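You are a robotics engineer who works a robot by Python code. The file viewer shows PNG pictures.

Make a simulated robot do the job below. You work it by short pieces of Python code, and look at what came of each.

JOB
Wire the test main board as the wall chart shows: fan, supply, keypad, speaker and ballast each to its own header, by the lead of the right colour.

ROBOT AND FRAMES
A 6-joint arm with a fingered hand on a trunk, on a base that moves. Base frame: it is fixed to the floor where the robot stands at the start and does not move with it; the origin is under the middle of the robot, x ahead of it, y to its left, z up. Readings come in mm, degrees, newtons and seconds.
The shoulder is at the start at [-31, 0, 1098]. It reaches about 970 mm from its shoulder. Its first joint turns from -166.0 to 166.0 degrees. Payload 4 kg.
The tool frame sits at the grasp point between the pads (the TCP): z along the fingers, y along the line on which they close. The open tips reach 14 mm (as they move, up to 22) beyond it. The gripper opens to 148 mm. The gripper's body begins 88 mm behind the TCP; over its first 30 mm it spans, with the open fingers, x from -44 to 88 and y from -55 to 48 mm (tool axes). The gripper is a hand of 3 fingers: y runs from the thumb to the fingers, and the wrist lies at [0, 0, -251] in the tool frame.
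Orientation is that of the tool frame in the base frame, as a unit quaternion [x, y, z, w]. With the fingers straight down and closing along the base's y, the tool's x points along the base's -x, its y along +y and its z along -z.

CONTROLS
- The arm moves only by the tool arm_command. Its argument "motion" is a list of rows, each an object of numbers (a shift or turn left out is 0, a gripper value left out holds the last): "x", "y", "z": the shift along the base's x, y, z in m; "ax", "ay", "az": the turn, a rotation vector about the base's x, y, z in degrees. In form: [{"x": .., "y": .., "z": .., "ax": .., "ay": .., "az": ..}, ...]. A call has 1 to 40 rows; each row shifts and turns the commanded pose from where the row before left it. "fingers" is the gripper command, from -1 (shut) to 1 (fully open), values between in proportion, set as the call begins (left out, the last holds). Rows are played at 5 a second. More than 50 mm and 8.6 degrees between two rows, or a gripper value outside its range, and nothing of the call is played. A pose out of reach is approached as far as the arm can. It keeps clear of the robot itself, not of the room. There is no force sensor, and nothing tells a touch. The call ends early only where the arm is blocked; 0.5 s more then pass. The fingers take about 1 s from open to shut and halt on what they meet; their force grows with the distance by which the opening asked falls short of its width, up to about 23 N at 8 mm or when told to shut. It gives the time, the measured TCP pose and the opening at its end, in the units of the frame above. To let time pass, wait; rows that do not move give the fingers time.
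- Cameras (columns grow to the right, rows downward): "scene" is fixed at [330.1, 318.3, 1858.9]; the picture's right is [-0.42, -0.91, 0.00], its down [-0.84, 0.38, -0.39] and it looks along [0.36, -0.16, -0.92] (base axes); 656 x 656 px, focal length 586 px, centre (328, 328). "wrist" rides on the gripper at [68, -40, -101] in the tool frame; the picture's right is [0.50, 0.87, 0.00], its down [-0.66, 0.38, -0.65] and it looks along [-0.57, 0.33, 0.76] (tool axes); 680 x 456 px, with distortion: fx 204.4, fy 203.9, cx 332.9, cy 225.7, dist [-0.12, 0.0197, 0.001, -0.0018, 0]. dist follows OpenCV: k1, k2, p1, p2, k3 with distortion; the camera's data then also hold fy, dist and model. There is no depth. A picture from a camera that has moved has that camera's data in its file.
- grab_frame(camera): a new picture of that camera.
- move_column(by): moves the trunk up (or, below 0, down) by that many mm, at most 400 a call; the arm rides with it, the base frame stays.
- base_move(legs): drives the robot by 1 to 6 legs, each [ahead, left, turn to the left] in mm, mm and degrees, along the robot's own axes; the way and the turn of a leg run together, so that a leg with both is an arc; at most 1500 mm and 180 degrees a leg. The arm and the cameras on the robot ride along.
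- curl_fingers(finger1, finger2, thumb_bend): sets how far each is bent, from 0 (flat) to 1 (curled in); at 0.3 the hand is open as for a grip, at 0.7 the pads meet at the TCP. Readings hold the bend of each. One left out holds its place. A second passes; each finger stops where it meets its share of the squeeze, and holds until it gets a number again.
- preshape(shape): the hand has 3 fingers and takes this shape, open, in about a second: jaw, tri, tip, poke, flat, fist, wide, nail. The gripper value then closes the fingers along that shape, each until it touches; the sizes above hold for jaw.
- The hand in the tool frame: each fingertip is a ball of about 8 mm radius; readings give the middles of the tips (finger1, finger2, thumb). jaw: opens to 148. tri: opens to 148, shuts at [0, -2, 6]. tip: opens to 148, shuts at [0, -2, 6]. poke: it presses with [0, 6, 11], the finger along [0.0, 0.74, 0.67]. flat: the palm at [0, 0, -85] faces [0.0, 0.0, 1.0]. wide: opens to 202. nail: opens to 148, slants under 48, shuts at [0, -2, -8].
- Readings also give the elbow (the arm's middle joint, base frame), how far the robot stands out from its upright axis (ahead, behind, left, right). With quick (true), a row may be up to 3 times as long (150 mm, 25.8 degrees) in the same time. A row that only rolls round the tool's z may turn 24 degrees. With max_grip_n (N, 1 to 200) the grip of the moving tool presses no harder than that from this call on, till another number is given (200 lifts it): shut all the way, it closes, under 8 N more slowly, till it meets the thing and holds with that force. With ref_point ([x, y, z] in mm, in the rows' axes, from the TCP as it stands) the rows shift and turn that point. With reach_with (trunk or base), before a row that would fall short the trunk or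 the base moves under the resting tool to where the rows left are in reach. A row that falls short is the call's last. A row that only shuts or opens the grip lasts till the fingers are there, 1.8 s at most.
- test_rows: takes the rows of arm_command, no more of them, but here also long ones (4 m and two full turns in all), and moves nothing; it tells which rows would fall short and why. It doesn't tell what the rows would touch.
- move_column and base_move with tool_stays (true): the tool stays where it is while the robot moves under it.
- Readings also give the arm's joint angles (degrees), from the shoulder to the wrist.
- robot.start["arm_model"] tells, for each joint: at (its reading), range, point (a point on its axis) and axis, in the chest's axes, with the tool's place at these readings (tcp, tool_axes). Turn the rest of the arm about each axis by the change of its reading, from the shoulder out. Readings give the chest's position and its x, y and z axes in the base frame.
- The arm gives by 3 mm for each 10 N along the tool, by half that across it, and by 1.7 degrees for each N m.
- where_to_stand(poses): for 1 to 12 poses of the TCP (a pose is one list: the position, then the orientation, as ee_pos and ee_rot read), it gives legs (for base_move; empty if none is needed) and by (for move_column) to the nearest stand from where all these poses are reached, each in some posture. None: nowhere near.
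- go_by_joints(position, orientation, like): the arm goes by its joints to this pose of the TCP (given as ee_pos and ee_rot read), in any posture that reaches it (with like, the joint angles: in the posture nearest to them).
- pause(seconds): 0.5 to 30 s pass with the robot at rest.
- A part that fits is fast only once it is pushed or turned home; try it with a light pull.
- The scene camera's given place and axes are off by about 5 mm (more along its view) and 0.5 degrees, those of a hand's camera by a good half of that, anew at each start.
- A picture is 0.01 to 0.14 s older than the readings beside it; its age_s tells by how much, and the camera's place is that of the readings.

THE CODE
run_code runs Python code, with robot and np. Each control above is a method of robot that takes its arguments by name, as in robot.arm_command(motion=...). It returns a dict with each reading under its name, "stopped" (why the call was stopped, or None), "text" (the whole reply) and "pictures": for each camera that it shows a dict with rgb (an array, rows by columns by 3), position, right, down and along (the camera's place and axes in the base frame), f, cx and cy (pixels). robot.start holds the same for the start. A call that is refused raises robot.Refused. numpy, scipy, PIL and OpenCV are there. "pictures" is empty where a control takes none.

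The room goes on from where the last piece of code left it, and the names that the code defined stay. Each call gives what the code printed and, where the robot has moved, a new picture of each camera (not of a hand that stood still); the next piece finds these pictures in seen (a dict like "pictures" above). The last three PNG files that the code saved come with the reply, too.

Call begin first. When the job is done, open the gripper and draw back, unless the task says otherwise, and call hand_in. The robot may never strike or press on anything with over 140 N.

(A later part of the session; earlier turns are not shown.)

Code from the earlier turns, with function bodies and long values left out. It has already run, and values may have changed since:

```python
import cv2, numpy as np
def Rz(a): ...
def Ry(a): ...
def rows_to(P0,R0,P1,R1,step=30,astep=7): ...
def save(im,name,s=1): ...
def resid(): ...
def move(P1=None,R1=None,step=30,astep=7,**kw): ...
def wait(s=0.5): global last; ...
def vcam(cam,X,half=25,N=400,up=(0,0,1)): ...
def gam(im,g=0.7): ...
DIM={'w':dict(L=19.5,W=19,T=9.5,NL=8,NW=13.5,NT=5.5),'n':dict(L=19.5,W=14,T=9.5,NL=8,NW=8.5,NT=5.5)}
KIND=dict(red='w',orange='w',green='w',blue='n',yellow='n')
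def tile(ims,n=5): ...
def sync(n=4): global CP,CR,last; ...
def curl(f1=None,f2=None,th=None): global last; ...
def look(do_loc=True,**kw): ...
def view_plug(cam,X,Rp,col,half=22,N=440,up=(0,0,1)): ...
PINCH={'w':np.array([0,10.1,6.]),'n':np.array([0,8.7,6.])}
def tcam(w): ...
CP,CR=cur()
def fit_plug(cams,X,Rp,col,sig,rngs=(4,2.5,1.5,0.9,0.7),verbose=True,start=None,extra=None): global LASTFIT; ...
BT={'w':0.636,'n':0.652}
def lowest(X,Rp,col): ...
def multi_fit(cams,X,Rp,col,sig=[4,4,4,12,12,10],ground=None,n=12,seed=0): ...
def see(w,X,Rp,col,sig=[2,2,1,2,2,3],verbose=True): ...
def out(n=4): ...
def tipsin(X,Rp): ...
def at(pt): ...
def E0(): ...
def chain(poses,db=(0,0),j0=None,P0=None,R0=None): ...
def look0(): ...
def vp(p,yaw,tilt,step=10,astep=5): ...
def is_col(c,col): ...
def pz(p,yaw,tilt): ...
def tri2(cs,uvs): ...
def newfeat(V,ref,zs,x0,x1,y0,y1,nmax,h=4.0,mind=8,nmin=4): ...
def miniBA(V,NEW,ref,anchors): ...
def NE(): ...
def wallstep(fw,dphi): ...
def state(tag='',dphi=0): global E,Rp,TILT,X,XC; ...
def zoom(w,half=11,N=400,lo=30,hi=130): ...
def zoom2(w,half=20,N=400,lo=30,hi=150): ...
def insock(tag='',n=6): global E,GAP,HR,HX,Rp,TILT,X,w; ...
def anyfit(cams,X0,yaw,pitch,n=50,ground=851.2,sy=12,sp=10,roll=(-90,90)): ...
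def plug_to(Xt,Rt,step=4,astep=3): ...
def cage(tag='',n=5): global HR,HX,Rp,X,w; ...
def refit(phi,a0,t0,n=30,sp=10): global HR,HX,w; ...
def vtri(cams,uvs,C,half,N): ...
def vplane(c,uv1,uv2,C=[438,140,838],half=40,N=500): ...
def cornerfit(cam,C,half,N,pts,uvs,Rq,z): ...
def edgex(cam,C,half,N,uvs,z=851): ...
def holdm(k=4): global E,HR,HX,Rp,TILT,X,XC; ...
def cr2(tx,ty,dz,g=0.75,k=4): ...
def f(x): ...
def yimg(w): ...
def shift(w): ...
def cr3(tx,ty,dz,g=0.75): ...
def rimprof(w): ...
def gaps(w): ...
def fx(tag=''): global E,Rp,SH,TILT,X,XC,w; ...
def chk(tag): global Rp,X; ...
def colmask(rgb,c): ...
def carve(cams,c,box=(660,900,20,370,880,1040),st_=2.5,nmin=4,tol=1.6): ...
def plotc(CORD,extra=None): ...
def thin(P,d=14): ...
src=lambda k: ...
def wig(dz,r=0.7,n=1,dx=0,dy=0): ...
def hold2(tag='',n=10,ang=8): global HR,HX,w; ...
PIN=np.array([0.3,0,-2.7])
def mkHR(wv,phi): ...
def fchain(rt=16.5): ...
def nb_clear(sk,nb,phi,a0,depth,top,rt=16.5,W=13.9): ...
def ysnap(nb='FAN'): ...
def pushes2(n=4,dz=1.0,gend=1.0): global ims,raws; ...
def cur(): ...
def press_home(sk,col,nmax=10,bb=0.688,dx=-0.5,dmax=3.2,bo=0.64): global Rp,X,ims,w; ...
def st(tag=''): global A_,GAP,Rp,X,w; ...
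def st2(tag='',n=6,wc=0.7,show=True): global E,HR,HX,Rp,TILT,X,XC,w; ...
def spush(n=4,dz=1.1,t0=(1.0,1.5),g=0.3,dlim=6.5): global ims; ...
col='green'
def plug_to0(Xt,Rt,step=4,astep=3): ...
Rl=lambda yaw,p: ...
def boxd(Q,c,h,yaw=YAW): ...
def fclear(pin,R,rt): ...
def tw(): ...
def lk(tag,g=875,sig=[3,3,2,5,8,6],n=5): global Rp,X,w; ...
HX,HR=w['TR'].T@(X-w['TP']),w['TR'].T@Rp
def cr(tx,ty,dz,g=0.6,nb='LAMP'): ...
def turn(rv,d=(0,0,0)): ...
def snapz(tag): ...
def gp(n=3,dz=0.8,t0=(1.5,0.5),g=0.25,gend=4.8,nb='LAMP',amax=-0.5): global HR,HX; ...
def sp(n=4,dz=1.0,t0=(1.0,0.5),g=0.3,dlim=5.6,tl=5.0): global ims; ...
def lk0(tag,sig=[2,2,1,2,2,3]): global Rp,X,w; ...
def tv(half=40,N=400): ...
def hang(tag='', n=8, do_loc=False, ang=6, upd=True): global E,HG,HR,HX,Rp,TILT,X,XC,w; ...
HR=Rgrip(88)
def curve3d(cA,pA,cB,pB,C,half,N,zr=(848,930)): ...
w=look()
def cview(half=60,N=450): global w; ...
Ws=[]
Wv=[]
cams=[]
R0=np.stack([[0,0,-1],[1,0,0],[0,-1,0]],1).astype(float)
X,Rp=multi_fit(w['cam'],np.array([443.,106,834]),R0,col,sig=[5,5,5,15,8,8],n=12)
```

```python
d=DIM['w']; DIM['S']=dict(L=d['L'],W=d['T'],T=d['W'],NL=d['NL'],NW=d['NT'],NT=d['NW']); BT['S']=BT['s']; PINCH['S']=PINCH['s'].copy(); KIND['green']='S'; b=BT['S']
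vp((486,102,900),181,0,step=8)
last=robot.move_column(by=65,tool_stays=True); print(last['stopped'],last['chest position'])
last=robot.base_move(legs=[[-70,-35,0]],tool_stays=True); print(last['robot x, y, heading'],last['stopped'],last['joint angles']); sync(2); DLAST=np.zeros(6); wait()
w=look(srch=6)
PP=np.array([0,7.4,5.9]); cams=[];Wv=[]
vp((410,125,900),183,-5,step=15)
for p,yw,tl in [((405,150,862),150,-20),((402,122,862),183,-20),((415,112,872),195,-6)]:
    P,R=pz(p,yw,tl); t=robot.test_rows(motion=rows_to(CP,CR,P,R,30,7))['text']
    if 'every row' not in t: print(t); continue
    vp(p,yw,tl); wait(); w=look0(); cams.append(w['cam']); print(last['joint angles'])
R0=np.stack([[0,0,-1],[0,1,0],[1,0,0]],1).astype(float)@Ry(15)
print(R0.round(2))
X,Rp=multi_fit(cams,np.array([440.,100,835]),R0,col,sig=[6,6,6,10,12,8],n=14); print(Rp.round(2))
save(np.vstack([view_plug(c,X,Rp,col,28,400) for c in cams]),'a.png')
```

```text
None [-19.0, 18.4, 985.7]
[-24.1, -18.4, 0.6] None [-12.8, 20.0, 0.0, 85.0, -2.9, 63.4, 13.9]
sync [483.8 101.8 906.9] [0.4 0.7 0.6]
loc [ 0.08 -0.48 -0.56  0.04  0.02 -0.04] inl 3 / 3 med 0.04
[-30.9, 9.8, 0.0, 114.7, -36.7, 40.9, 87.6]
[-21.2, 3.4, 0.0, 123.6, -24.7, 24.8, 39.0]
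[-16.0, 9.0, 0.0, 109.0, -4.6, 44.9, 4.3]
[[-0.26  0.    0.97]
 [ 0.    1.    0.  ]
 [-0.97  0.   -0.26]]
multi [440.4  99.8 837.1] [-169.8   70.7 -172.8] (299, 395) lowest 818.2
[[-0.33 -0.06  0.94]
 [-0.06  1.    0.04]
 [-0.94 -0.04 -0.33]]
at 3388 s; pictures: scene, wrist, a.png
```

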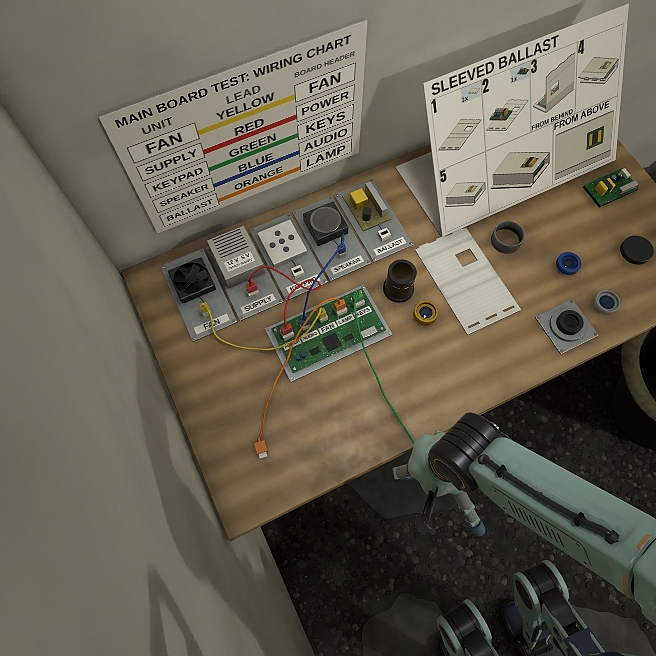

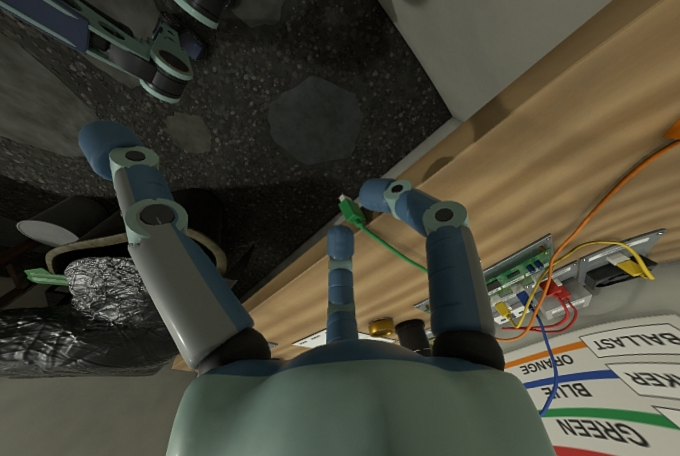

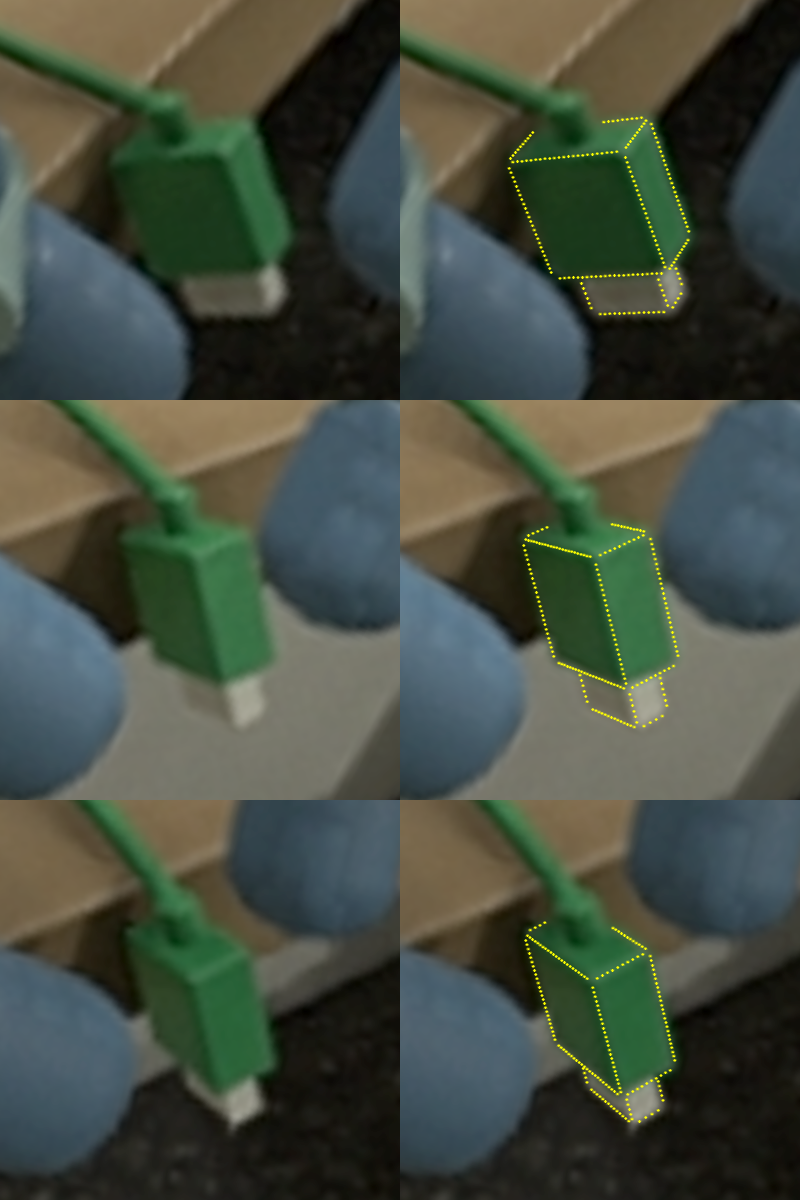

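```python
XH,RH=X.copy(),Rp.copy()
chain([(str(a),pz(*a)) for a in [((385,110,930),190,0),((385,110,930),270,0),((405,102,920),358,2),((438,98,839),362,1)]])
vp((385,110,930),190,0,step=15); vp((385,110,930),270,0,step=20,astep=8); vp((405,102,920),358,2,step=20,astep=8)
curl(b-0.03,b-0.03,0.0)
cams2=[];Wv=[]
for p,yw,tl in [((418,112,880),358,3),((430,100,866),361,2)]:
    vp(p,yw,tl); wait(); w=look0(); cams2.append(w['cam']); print(last['joint angles'],at(np.array(last['fingertips'][2])).round(1))
res=[]
for dy in (-5,-2.5,0):
  for dx in (-1,1.5,4):
      X2,R2=fit_plug(cams2,XH+[dx,dy,0],RH,col,[2,2,2,2,2,2],rngs=(2.5,1.5,0.8),verbose=False); res.append((LASTFIT['inl'],X2,R2))
res.sort(key=lambda r:-r[0])
for n_,X2,R2 in res[:5]: print(n_,X2.round(1),R2[:,0].round(2),R2[:,2].round(2))
_,X,Rp=res[0]
save(np.vstack([view_plug(c,X,Rp,col,25,450) for c in cams2]),'a.png')
```

```text
((385, 110, 930), 190, 0) [-18.   4.   0. 105.  -4.  60.  10.] e0.0 wall 250
((385, 110, 930), 270, 0) [-16.   5.   0. 104.  -4.  60. -71.] e0.0 ring 256
((405, 102, 920), 358, 2) [ -16.    8.    0.  101.   -4.   58. -160.] e0.0 ring 165
((438, 98, 839), 362, 1) [ -13.   19.    0.   99.   -4.   50. -166.] e0.0 ring 126
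[-16.0, 12.4, 0.0, 101.7, -5.5, 52.2, -158.3] [537.7 108.3 907.3]
[-13.9, 14.6, 0.0, 100.3, -4.2, 51.5, -163.8] [554.2 102.1 895.5]
140 [438.7 101.1 836. ] [-0.33 -0.02 -0.94] [ 0.94  0.04 -0.33]
140 [438.6 101.1 835.9] [-0.33 -0.03 -0.94] [ 0.94  0.04 -0.33]
111 [438.8 101.7 834.5] [-0.37 -0.03 -0.93] [ 0.93  0.04 -0.37]
101 [440.2 100.7 836.3] [-0.29 -0.02 -0.96] [ 0.96  0.02 -0.29]
44 [446.1 100.8 836.7] [-0.33 -0.1  -0.94] [ 0.94  0.04 -0.34]
at 3399 s; pictures: scene, wrist, a.png
```

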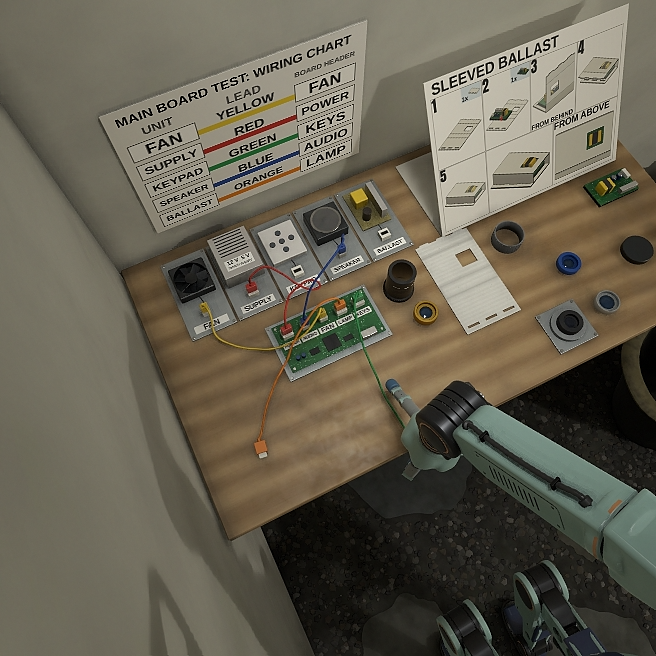

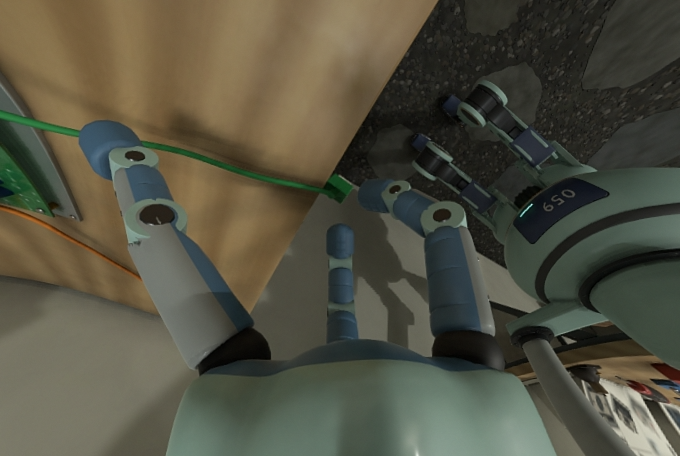

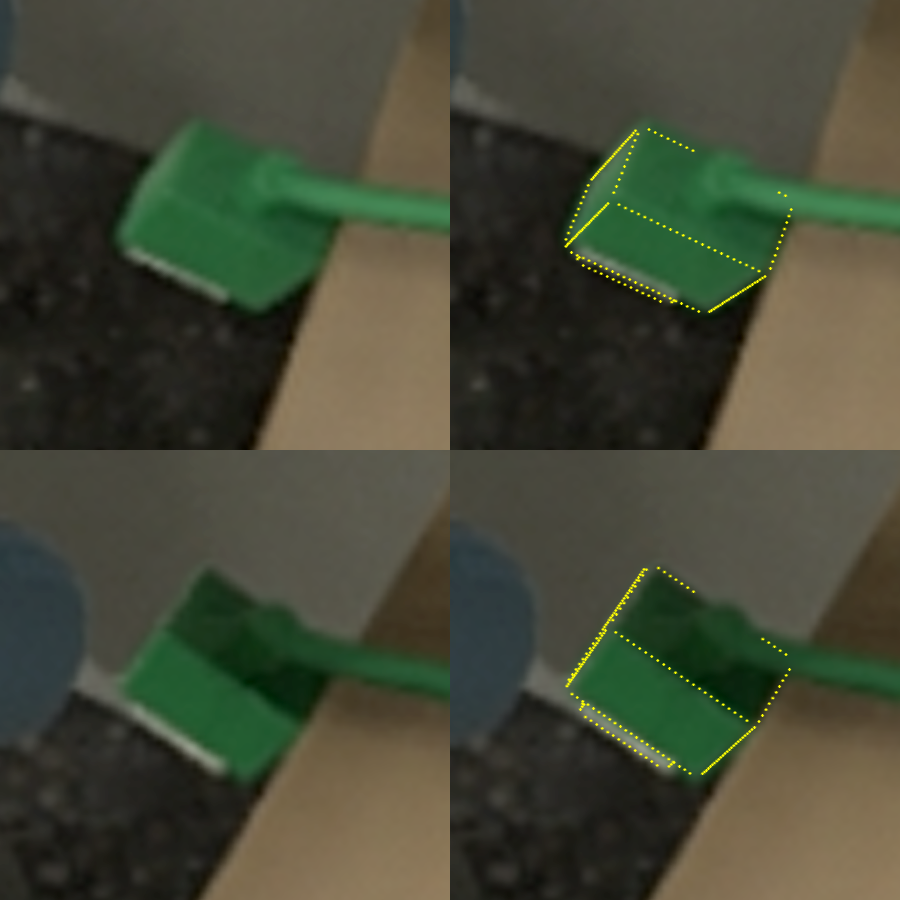

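```python
Wv=[]; cams2=[]
for p in [(436,101.2,855),(437.5,101.2,846),(438.5,101.2,839.5)]:
    vp(p,362,2,step=3); wait(); w=look0(); cams2.append(w['cam']); X,Rp=see(w,X,Rp,col,sig=[0.6,1.5,1.5,1,1,1]); Wv.append(view_plug(w['cam'],X,Rp,col,25,450)); print(tipsin(X,Rp),at(np.array(last['fingertips'][2])).round(1),resid().round(1))
save(np.vstack(Wv),'a.png')
```

```text
see [438.  100.2 836.2] [-177.2   70.5 -178.9] 48 59
[[-15.4, -16.4, -10.8], [-16.4, 18.7, -9.7]] [560.2 105.4 884.5] [ 1.2 -0.7  0.2  0.1 -0.2 -0.4]
  see [437.6  99.5 836.3] [-177.3   71.4 -178.8] 54 68
[[-7.6, -15.7, -5.7], [-8.6, 19.4, -4.7]] [561.7 105.4 875.5] [ 0.1 -0.5  1.7  0.1 -0.2 -0.4]
  see [438.1  99.9 836.1] [-176.7   71.3 -178. ] 48 61
[[-1.7, -16.1, -3.2], [-2.8, 19.0, -2.4]] [562.7 105.4 869. ] [-0.9 -1.1  1.6  0.1 -0.2 -0.2]
at 3404 s; pictures: scene, wrist, a.png
```

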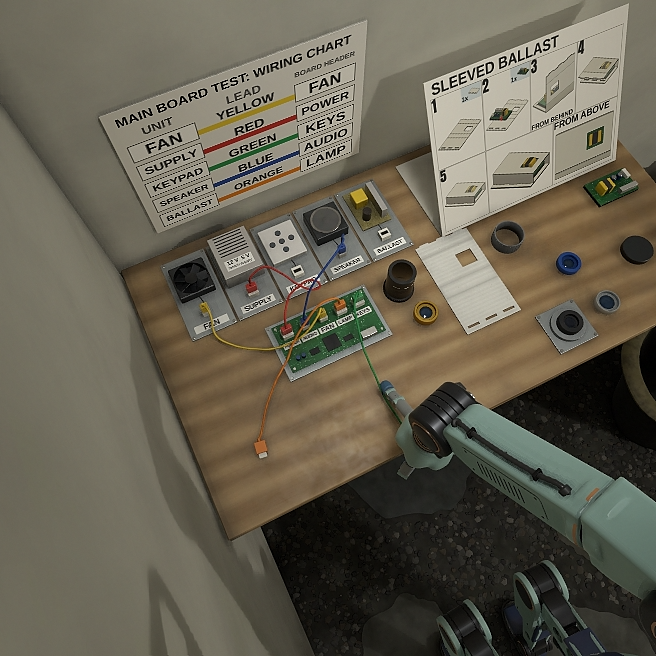

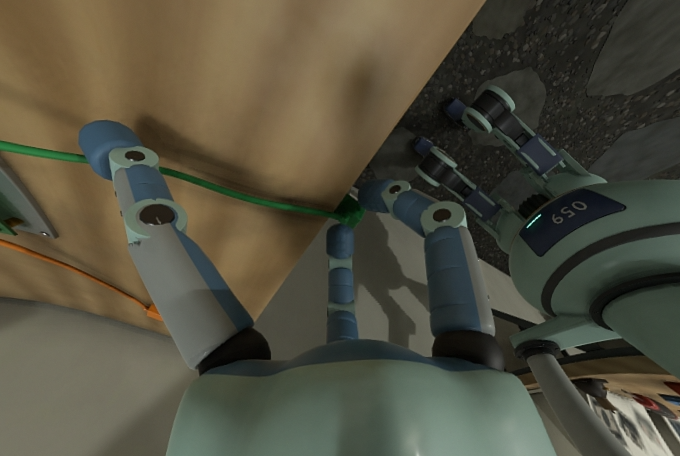

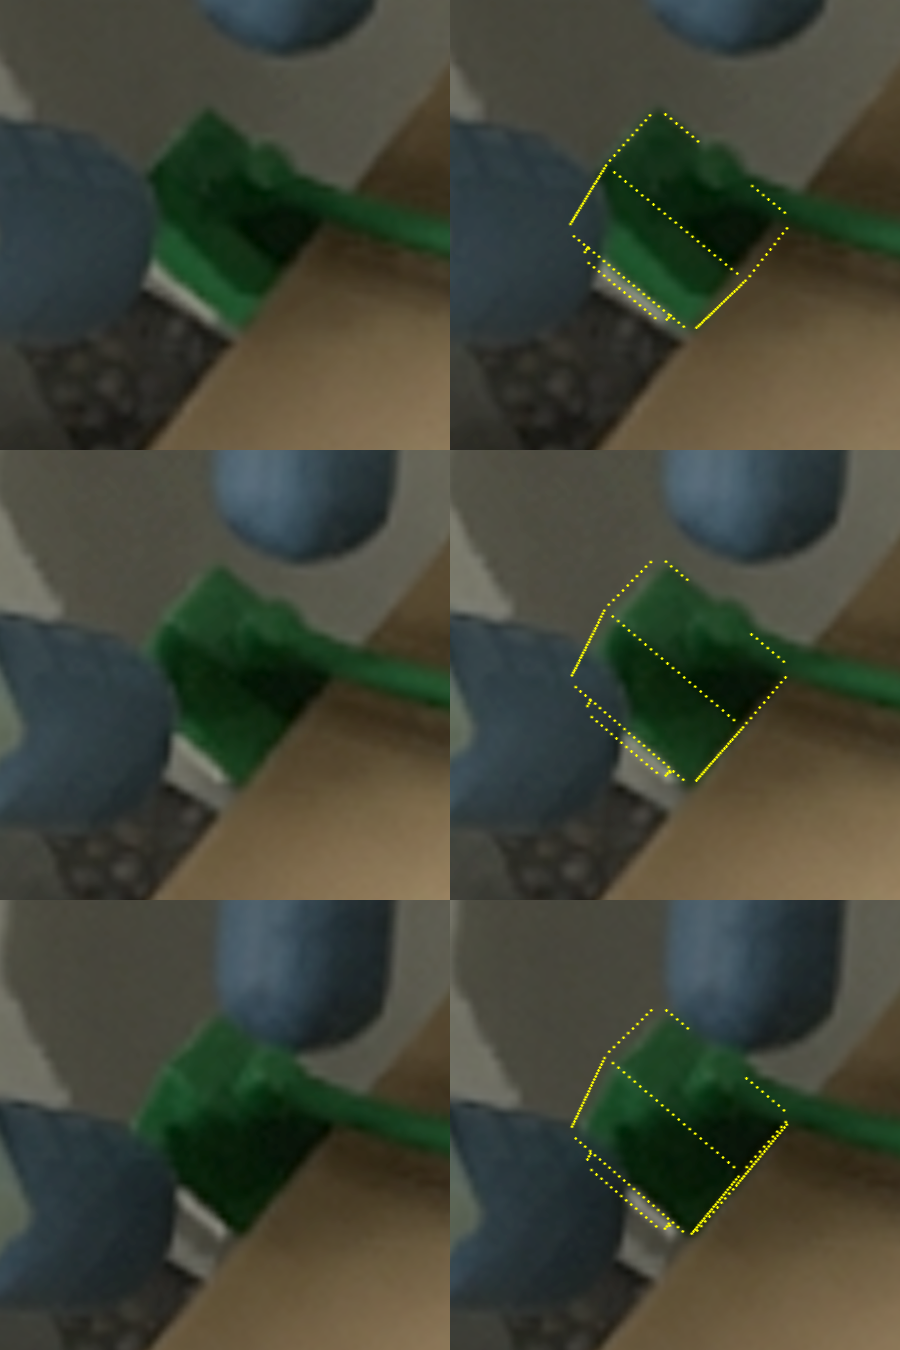

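```python
Wv=[]; X=X+[0.8,0.3,0]
move(CP+[1.6,-0.9,0.3]); curl(b-0.006,b-0.006,0.0); wait(); w=look0(); Wv.append(view_plug(w['cam'],X,Rp,col,25,450)); print(tipsin(X,Rp),last['fingertips'],resid().round(1))
curl(b+0.008,b+0.008,0.0); wait(); w=look0(); Wv.append(view_plug(w['cam'],X,Rp,col,25,450)); print(tipsin(X,Rp),last['fingertips'],last['bend'],resid().round(1))
save(np.vstack(Wv),'a.png')
```

```text
[[-3.5, -14.3, -0.2], [-2.8, 12.7, -0.8]] [[14.3, 7.8, 6.0], [-12.7, 8.3, 6.8], [0.0, -118.3, -19.5]] [-0.  -0.   0.3  0.1 -0.2 -0.2]
[[-2.9, -11.9, 1.6], [-3.0, 12.0, 1.3]] [[12.0, 6.3, 7.3], [-11.9, 6.3, 7.4], [0.3, -118.3, -19.4]] [0.67, 0.67, 0.11] [-0.1 -0.   0.3  0.1 -0.2 -0.4]
at 3408 s; pictures: scene, wrist, a.png
```

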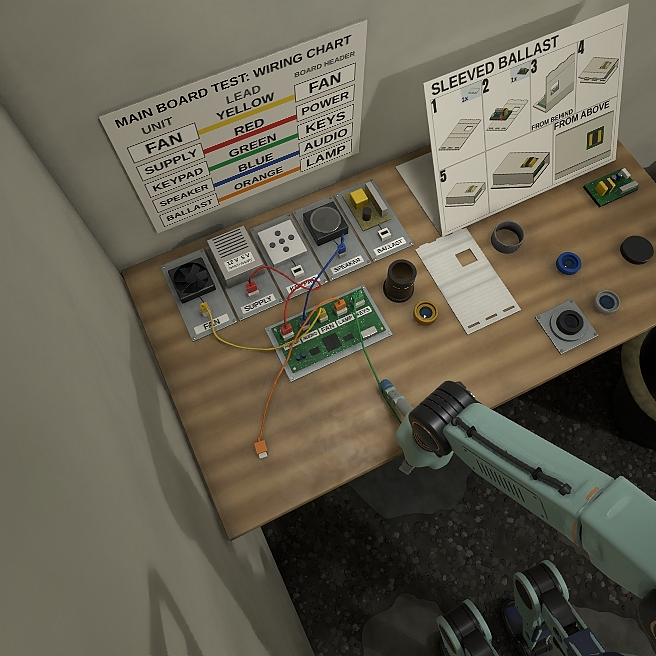

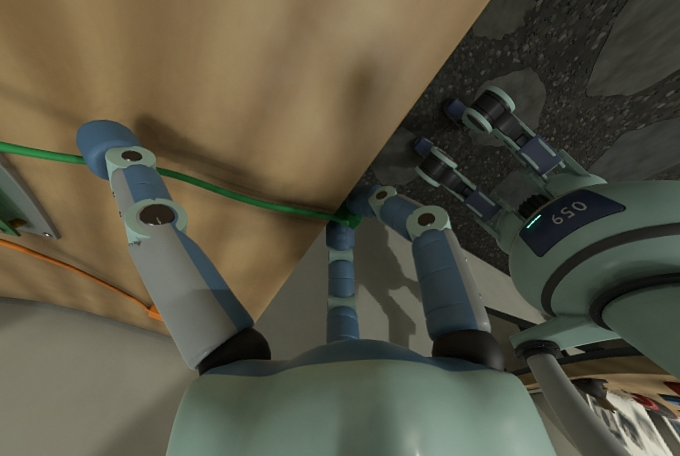

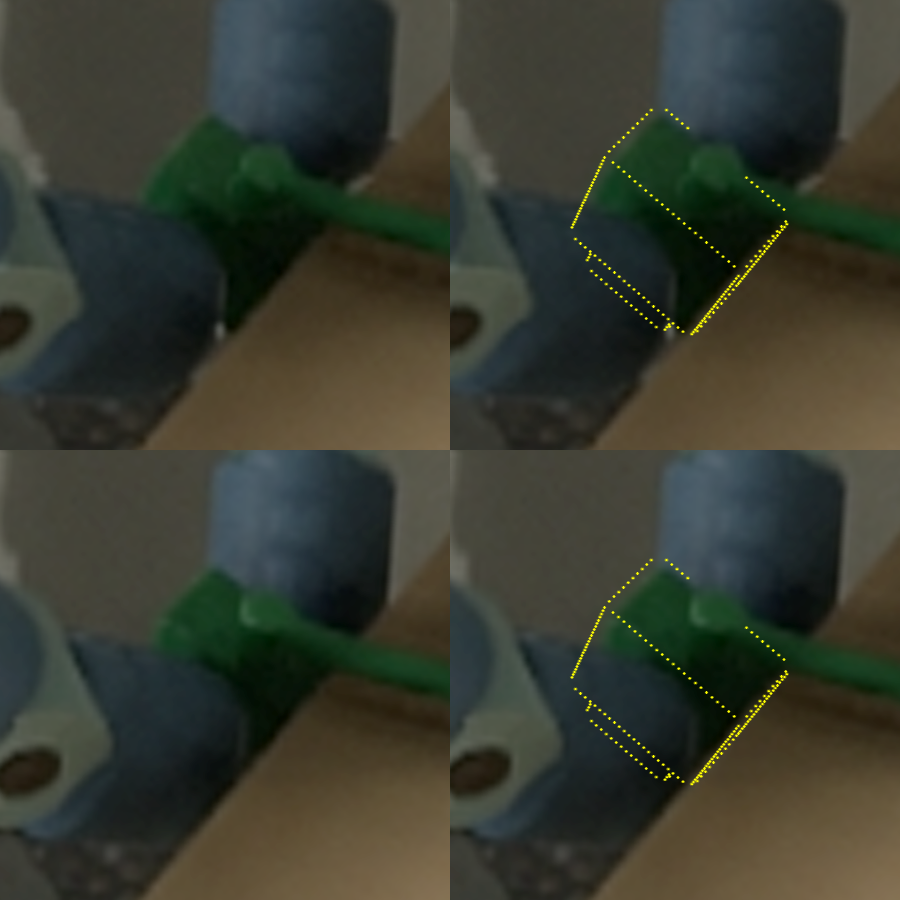

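```python
Wv=[]
curl(b+0.028,b+0.028,0.0); wait(); w=look0(); Wv.append(view_plug(w['cam'],X,Rp,col,25,450)); print(tipsin(X,Rp),last['fingertips'],last['bend'],resid().round(1))
ims=[];raws=[]
move(CP+[-4,0,2],step=2); move(CP+[0,0,34],step=4); move(CP+[10,0,12],step=4); wait()
refit(100,-4,0,n=24,sp=7); print(last['fingertips'],last['bend'],HX.round(1))
save(Wv[0],'b.png')
```

```text
[[-3.4, -10.1, 3.1], [-3.9, 9.6, 2.7]] [[10.2, 4.7, 7.3], [-9.5, 4.7, 7.0], [-0.6, -117.0, -18.0]] [0.68, 0.68, 0.11] [-1.9 -0.5  0.7 -0.  -0.1 -0.4]
33 phi 105.6 [[-2.8, -10.6, -0.6], [-2.8, 10.0, -0.2]] [-1.    0.01 -0.01]
34 phi 105.6 [[-2.7, -10.5, -0.8], [-3.1, 10.1, 0.1]] [-1.    0.04  0.01]
34 phi 105.5 [[-2.9, -10.3, -1.3], [-3.6, 10.2, 1.0]] [-0.99  0.11  0.  ]
35 phi 106.0 [[-2.4, -10.3, -0.8], [-2.7, 10.2, 0.1]] [-1.    0.04  0.  ]
[[10.6, 3.8, 6.9], [-10.0, 3.7, 6.9], [0.6, -116.2, -17.6]] [0.68, 0.68, 0.13] [0.3 4.1 9.5]
at 3414 s; pictures: scene, wrist, a.png, b.png
```

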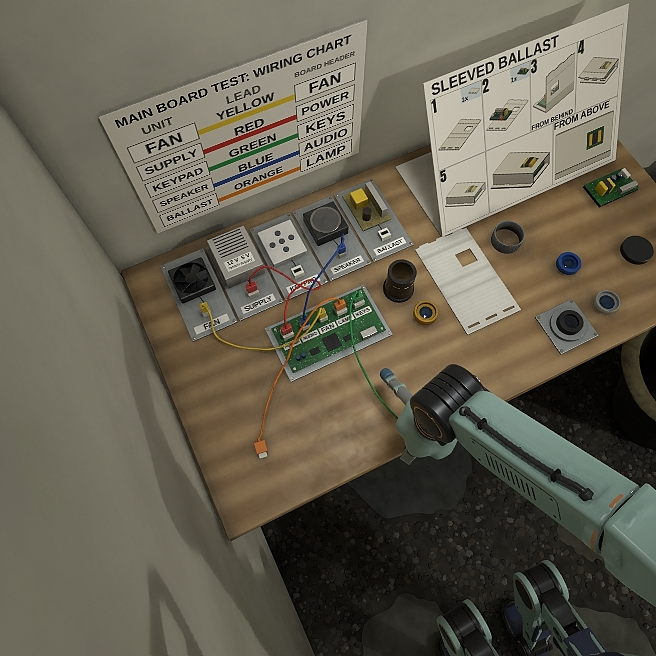

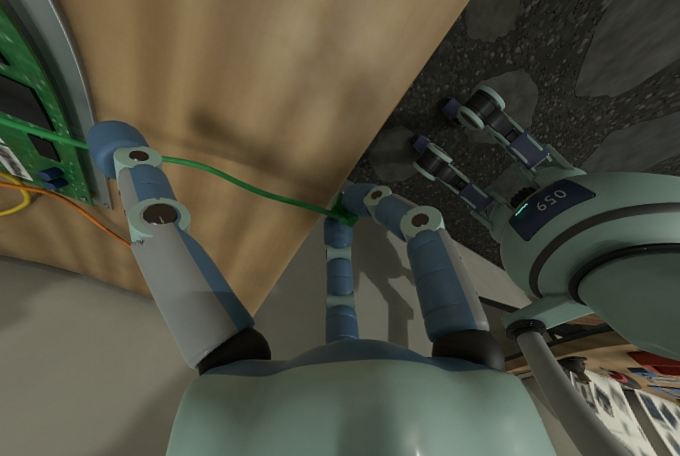

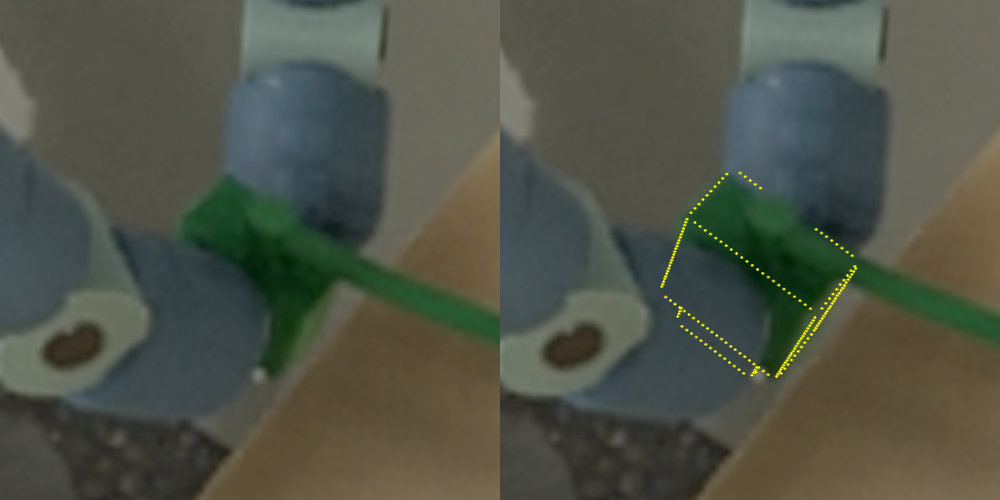

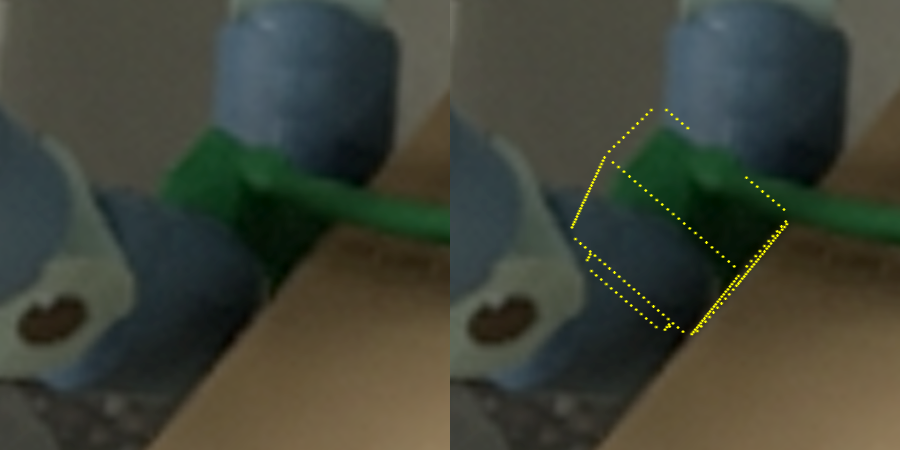

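```python
PP=np.array([0.3,3.8,6.9]); PIN[:]=[-2.6,0,-0.3]
chain([(str(a),pz(*a)) for a in [((480,110,895),355,10),((510,120,890),345,42),((510,120,872),345,42)]])
ims=[];raws=[]
vp((480,110,895),355,10,step=10); vp((510,120,890),345,42,step=8); wait(); hold2('tilted',n=6,ang=4)
print(w['nf'],last['joint angles'],lowest(at(HX),w['TR']@HR,col))
out(1)
```

```text
((480, 110, 895), 355, 10) [ -16.   15.    0.   95.   -9.   49. -154.] e0.0 ring 127
((510, 120, 890), 345, 42) [-25.  12.   0. 114. -77.  31. -75.] e0.0 ring 163
((510, 120, 872), 345, 42) [-25.  14.   0. 115. -82.  30. -70.] e0.0 ring 151
tilted phi 108.1 w [-1.    0.03 -0.08] tips [[-4.3, -10.0, -0.4], [-3.0, 10.5, 0.7]] inl 40 X [511.8 119.  886.8] [-5.5 65.8  5.8] [[10.6, 3.8, 6.9], [-10.0, 3.7, 6.9]] d [ 0.5 -1.1 -0.3]
1 [-25.2, 11.8, 0.0, 114.0, -76.8, 30.8, -75.8] 867.9709539406305
at 3417 s; pictures: scene, wrist, a.png
```

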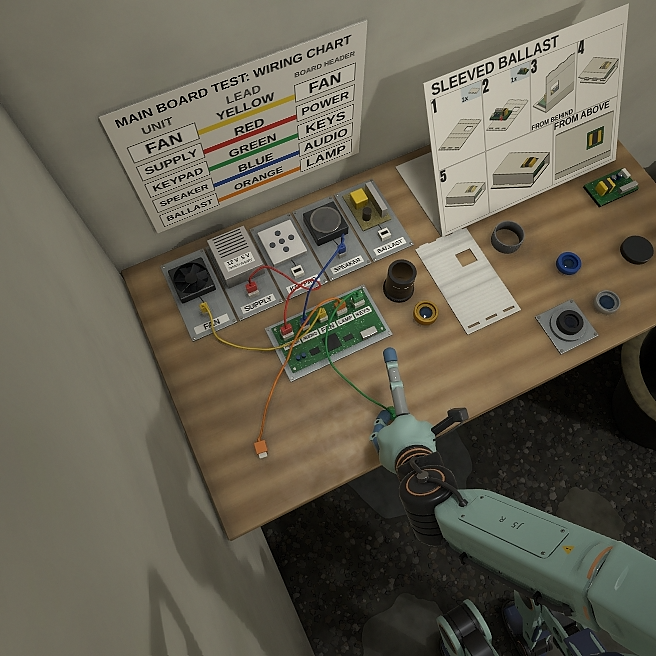

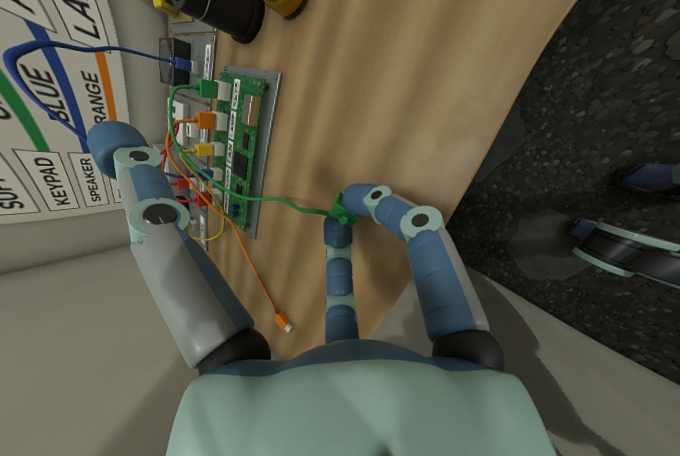

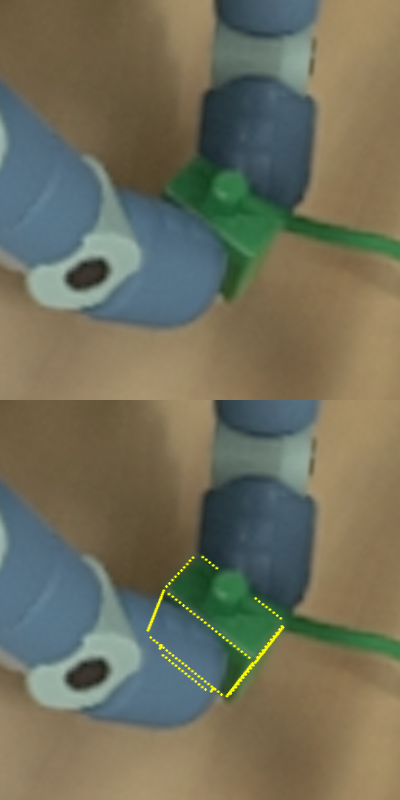

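```python
ims=[];raws=[]
vp((510,120,875),345,42,step=4); curl(b+0.018,b+0.018); wait(); hold2('low',n=4,ang=4); print('   lowest %.1f'%lowest(at(HX),w['TR']@HR,col),resid()[:3].round(1))
dr=-Rz(345)@[1,0,0]
for i in range(3):
    move(CP+dr*1.5+[0,0,-1.4]); wait(); hold2('drag',n=4,ang=4); print('   lowest %.1f'%lowest(at(HX),w['TR']@HR,col),resid()[:3].round(1))
out(4)
```

```text
low phi 107.0 w [-1.    0.04 -0.02] tips [[-4.1, -10.6, -0.3], [-3.9, 10.8, 0.6]] inl 43 X [510.3 120.3 870.8] [-14.4  65.   -2. ] [[10.6, 5.1, 6.3], [-10.8, 5.2, 6.4]] d [ 0.1 -0.5 -0.6]
   lowest 852.0 [-0.9 -0.3  1.2]
drag phi 109.6 w [-1.   -0.03 -0.09] tips [[-4.5, -10.0, 0.0], [-2.5, 11.3, 0.1]] inl 44 X [508.5 120.4 869.8] [-1.6 67.  12.2] [[10.6, 5.1, 6.3], [-10.8, 5.2, 6.4]] d [ 0.1 -0.5 -0.6]
   lowest 850.8 [ 0.1  0.5 -0.2]
drag phi 110.7 w [-0.98 -0.13 -0.13] tips [[-3.8, -10.5, 0.8], [0.1, 10.5, -0.8]] inl 42 X [506.6 121.7 870. ] [10.9 66.6 28.5] [[10.6, 5.1, 6.3], [-10.8, 5.2, 6.4]] d [ 0.1 -0.5 -0.6]
   lowest 851.0 [-0.8 -0.  -0. ]
drag phi 104.7 w [-0.99 -0.08 -0.14] tips [[-5.4, -10.5, 0.3], [-1.9, 10.6, -0.5]] inl 45 X [506.3 121.9 867.2] [ 4.4 61.3 19.4] [[10.6, 5.1, 6.3], [-10.8, 5.2, 6.4]] d [ 0.1 -0.5 -0.6]
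   lowest 848.3 [-0.7 -0.1  0.8]
at 3424 s; pictures: scene, wrist, a.png
```

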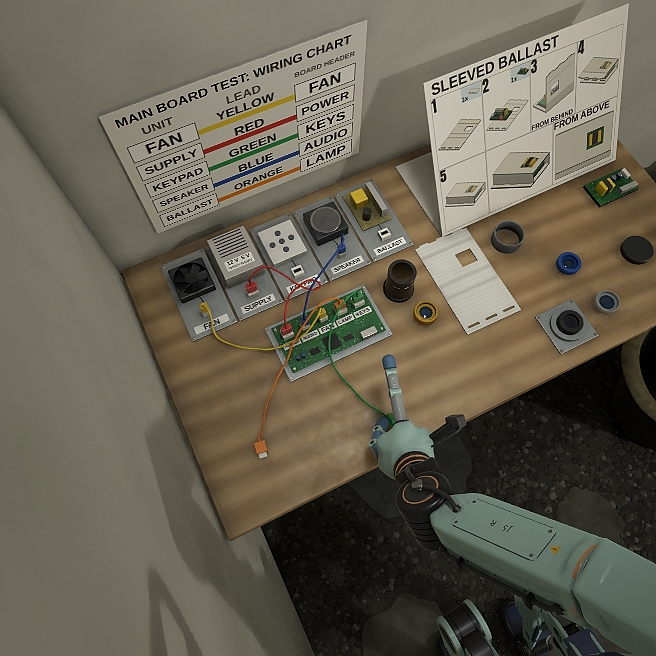

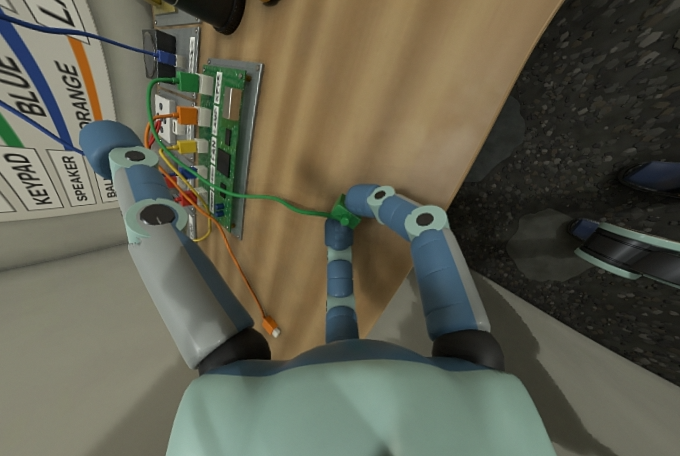

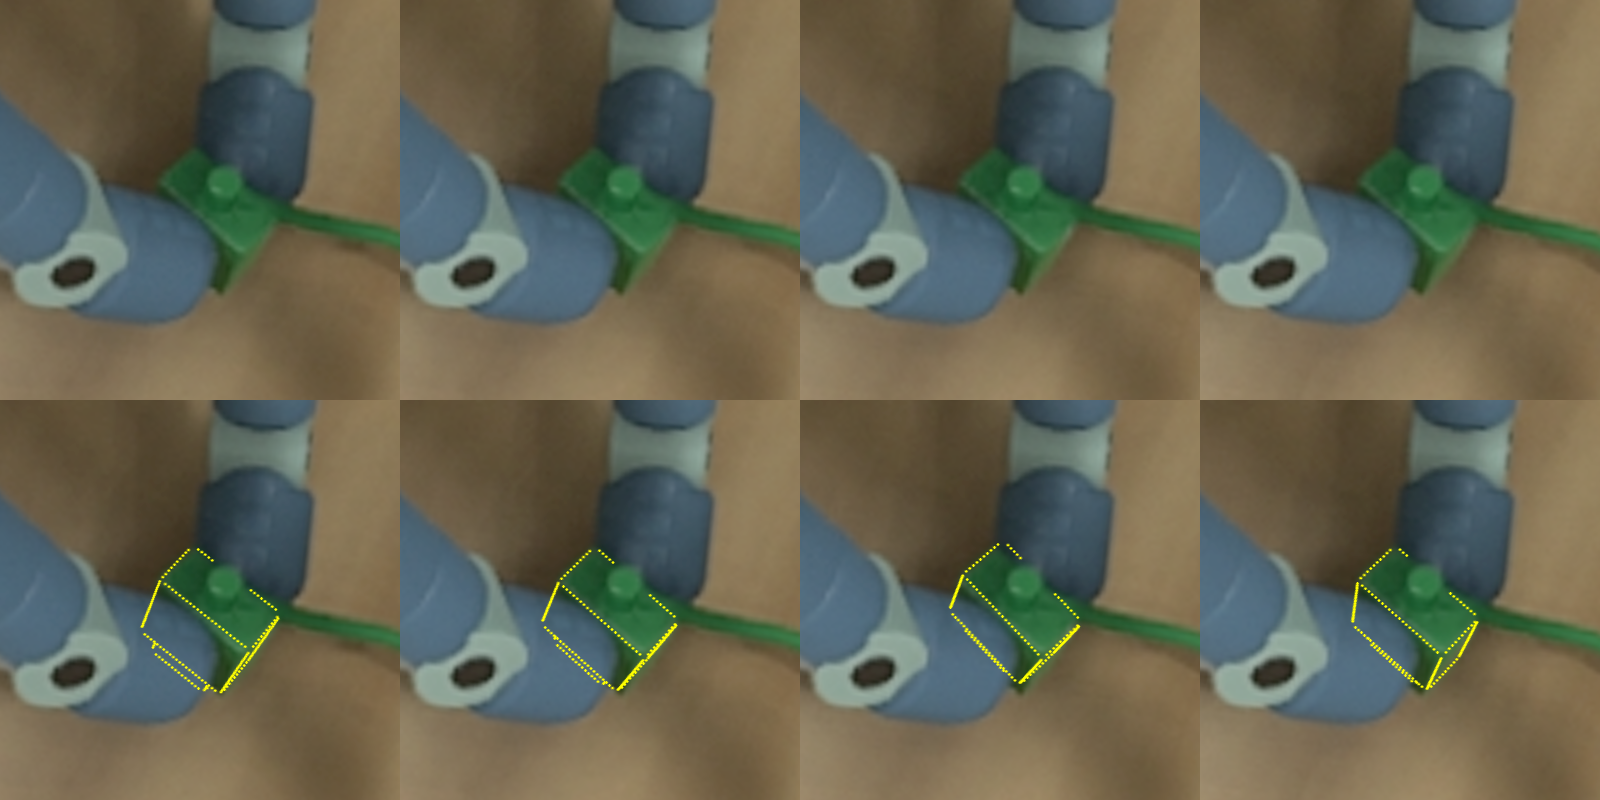

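```python
def gimg(w): 
    v=vcam(tcam(w),[0,4,10],28,400,(0,0,-1)); return gam(v['rgb'],0.8)
G=[gimg(w)]
for i in range(3):
    move(CP+dr*1.5+[0,0,-1.1]); wait(); w=look0(); G.append(gimg(w)); print(at(PP).round(1),resid()[:3].round(1),last['fingertips'][:2],np.abs(G[-1][120:300,140:300].astype(float)-G[0][120:300,140:300]).mean().round(1))
save(tile(G,4),'a.png')
```

```text
[504.2 121.6 869.7] [-0.7  0.1  1.5] [[10.6, 5.1, 6.3], [-10.8, 5.2, 6.4]] 4.1
[502.8 121.9 868.6] [-0.  -2.  -0.2] [[9.8, 5.4, 6.1], [-10.8, 8.1, 6.2]] 11.4
[501.3 122.3 867.5] [ 0.3  0.8 -0.1] [[9.8, 5.4, 6.1], [-10.8, 8.1, 6.2]] 11.8
at 3427 s; pictures: scene, wrist, a.png
```

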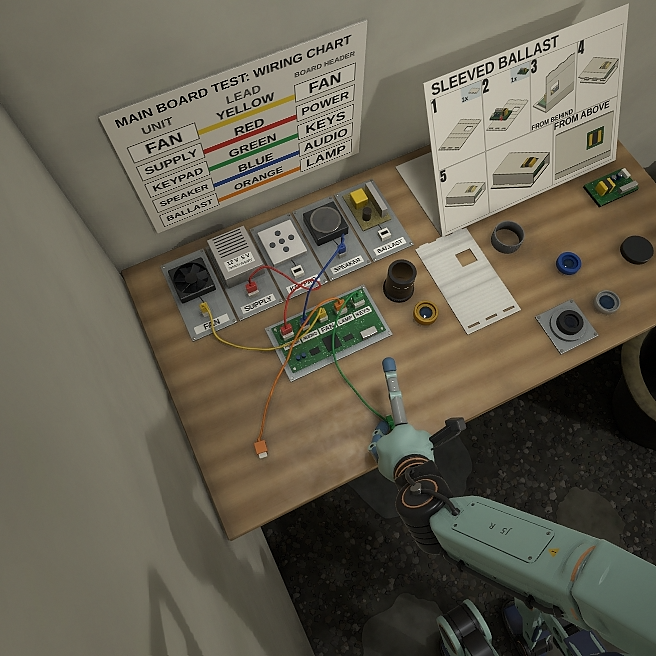

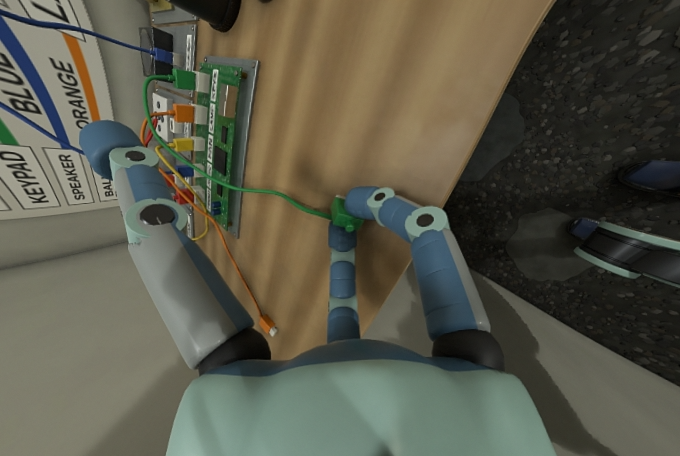

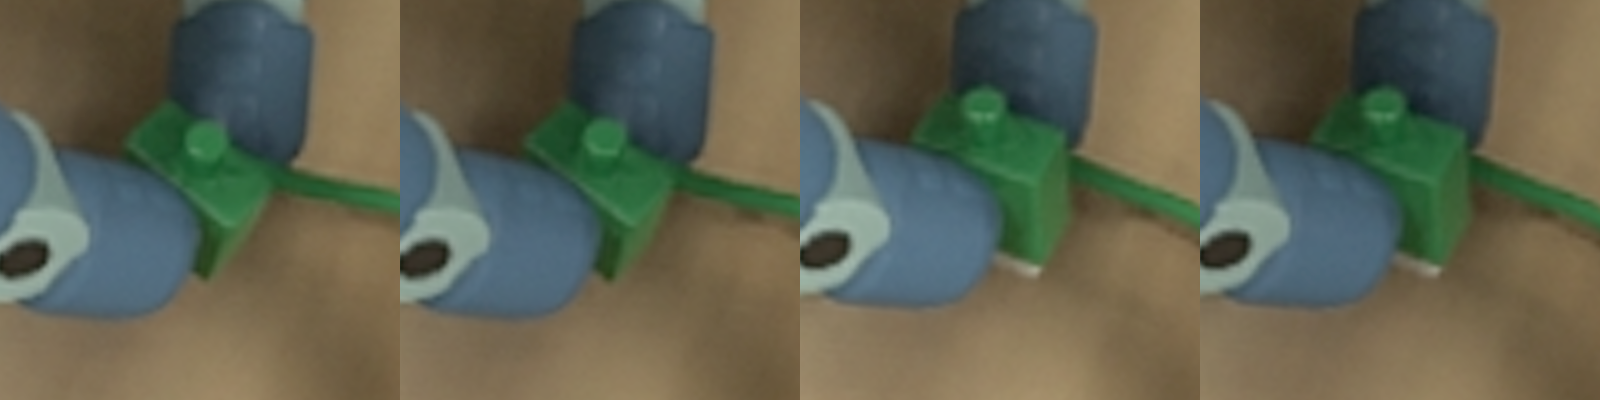

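```python
move(CP+[0,0,8],step=2); wait(); print(last['fingertips'],last['bend'])
G=[gimg(look0())]
refit(82,-1,0,n=24,sp=8); print(HX.round(1),HR.round(2))
```

```text
[[9.8, 5.4, 6.1], [-10.8, 8.1, 6.2], [-0.1, -117.8, -18.0]] [0.68, 0.67, 0.14]
58 phi 86.2 [[-2.9, -10.9, -0.1], [-1.8, 9.9, -1.2]] [-1.    0.08 -0.05]
59 phi 86.1 [[-2.8, -10.6, -0.3], [-1.5, 10.1, -1.1]] [-0.99  0.09 -0.06]
59 phi 86.6 [[-2.6, -10.6, -0.3], [-1.3, 10.1, -1.3]] [-0.99  0.08 -0.06]
62 phi 85.9 [[-3.0, -10.8, -0.2], [-1.8, 9.9, -1.0]] [-0.99  0.1  -0.06]
[-1.1  6.   8.5] [[-0.06 -0.99 -0.09]
 [-0.07  0.1  -0.99]
 [ 1.   -0.06 -0.08]]
at 3429 s; pictures: scene, wrist, a.png
```

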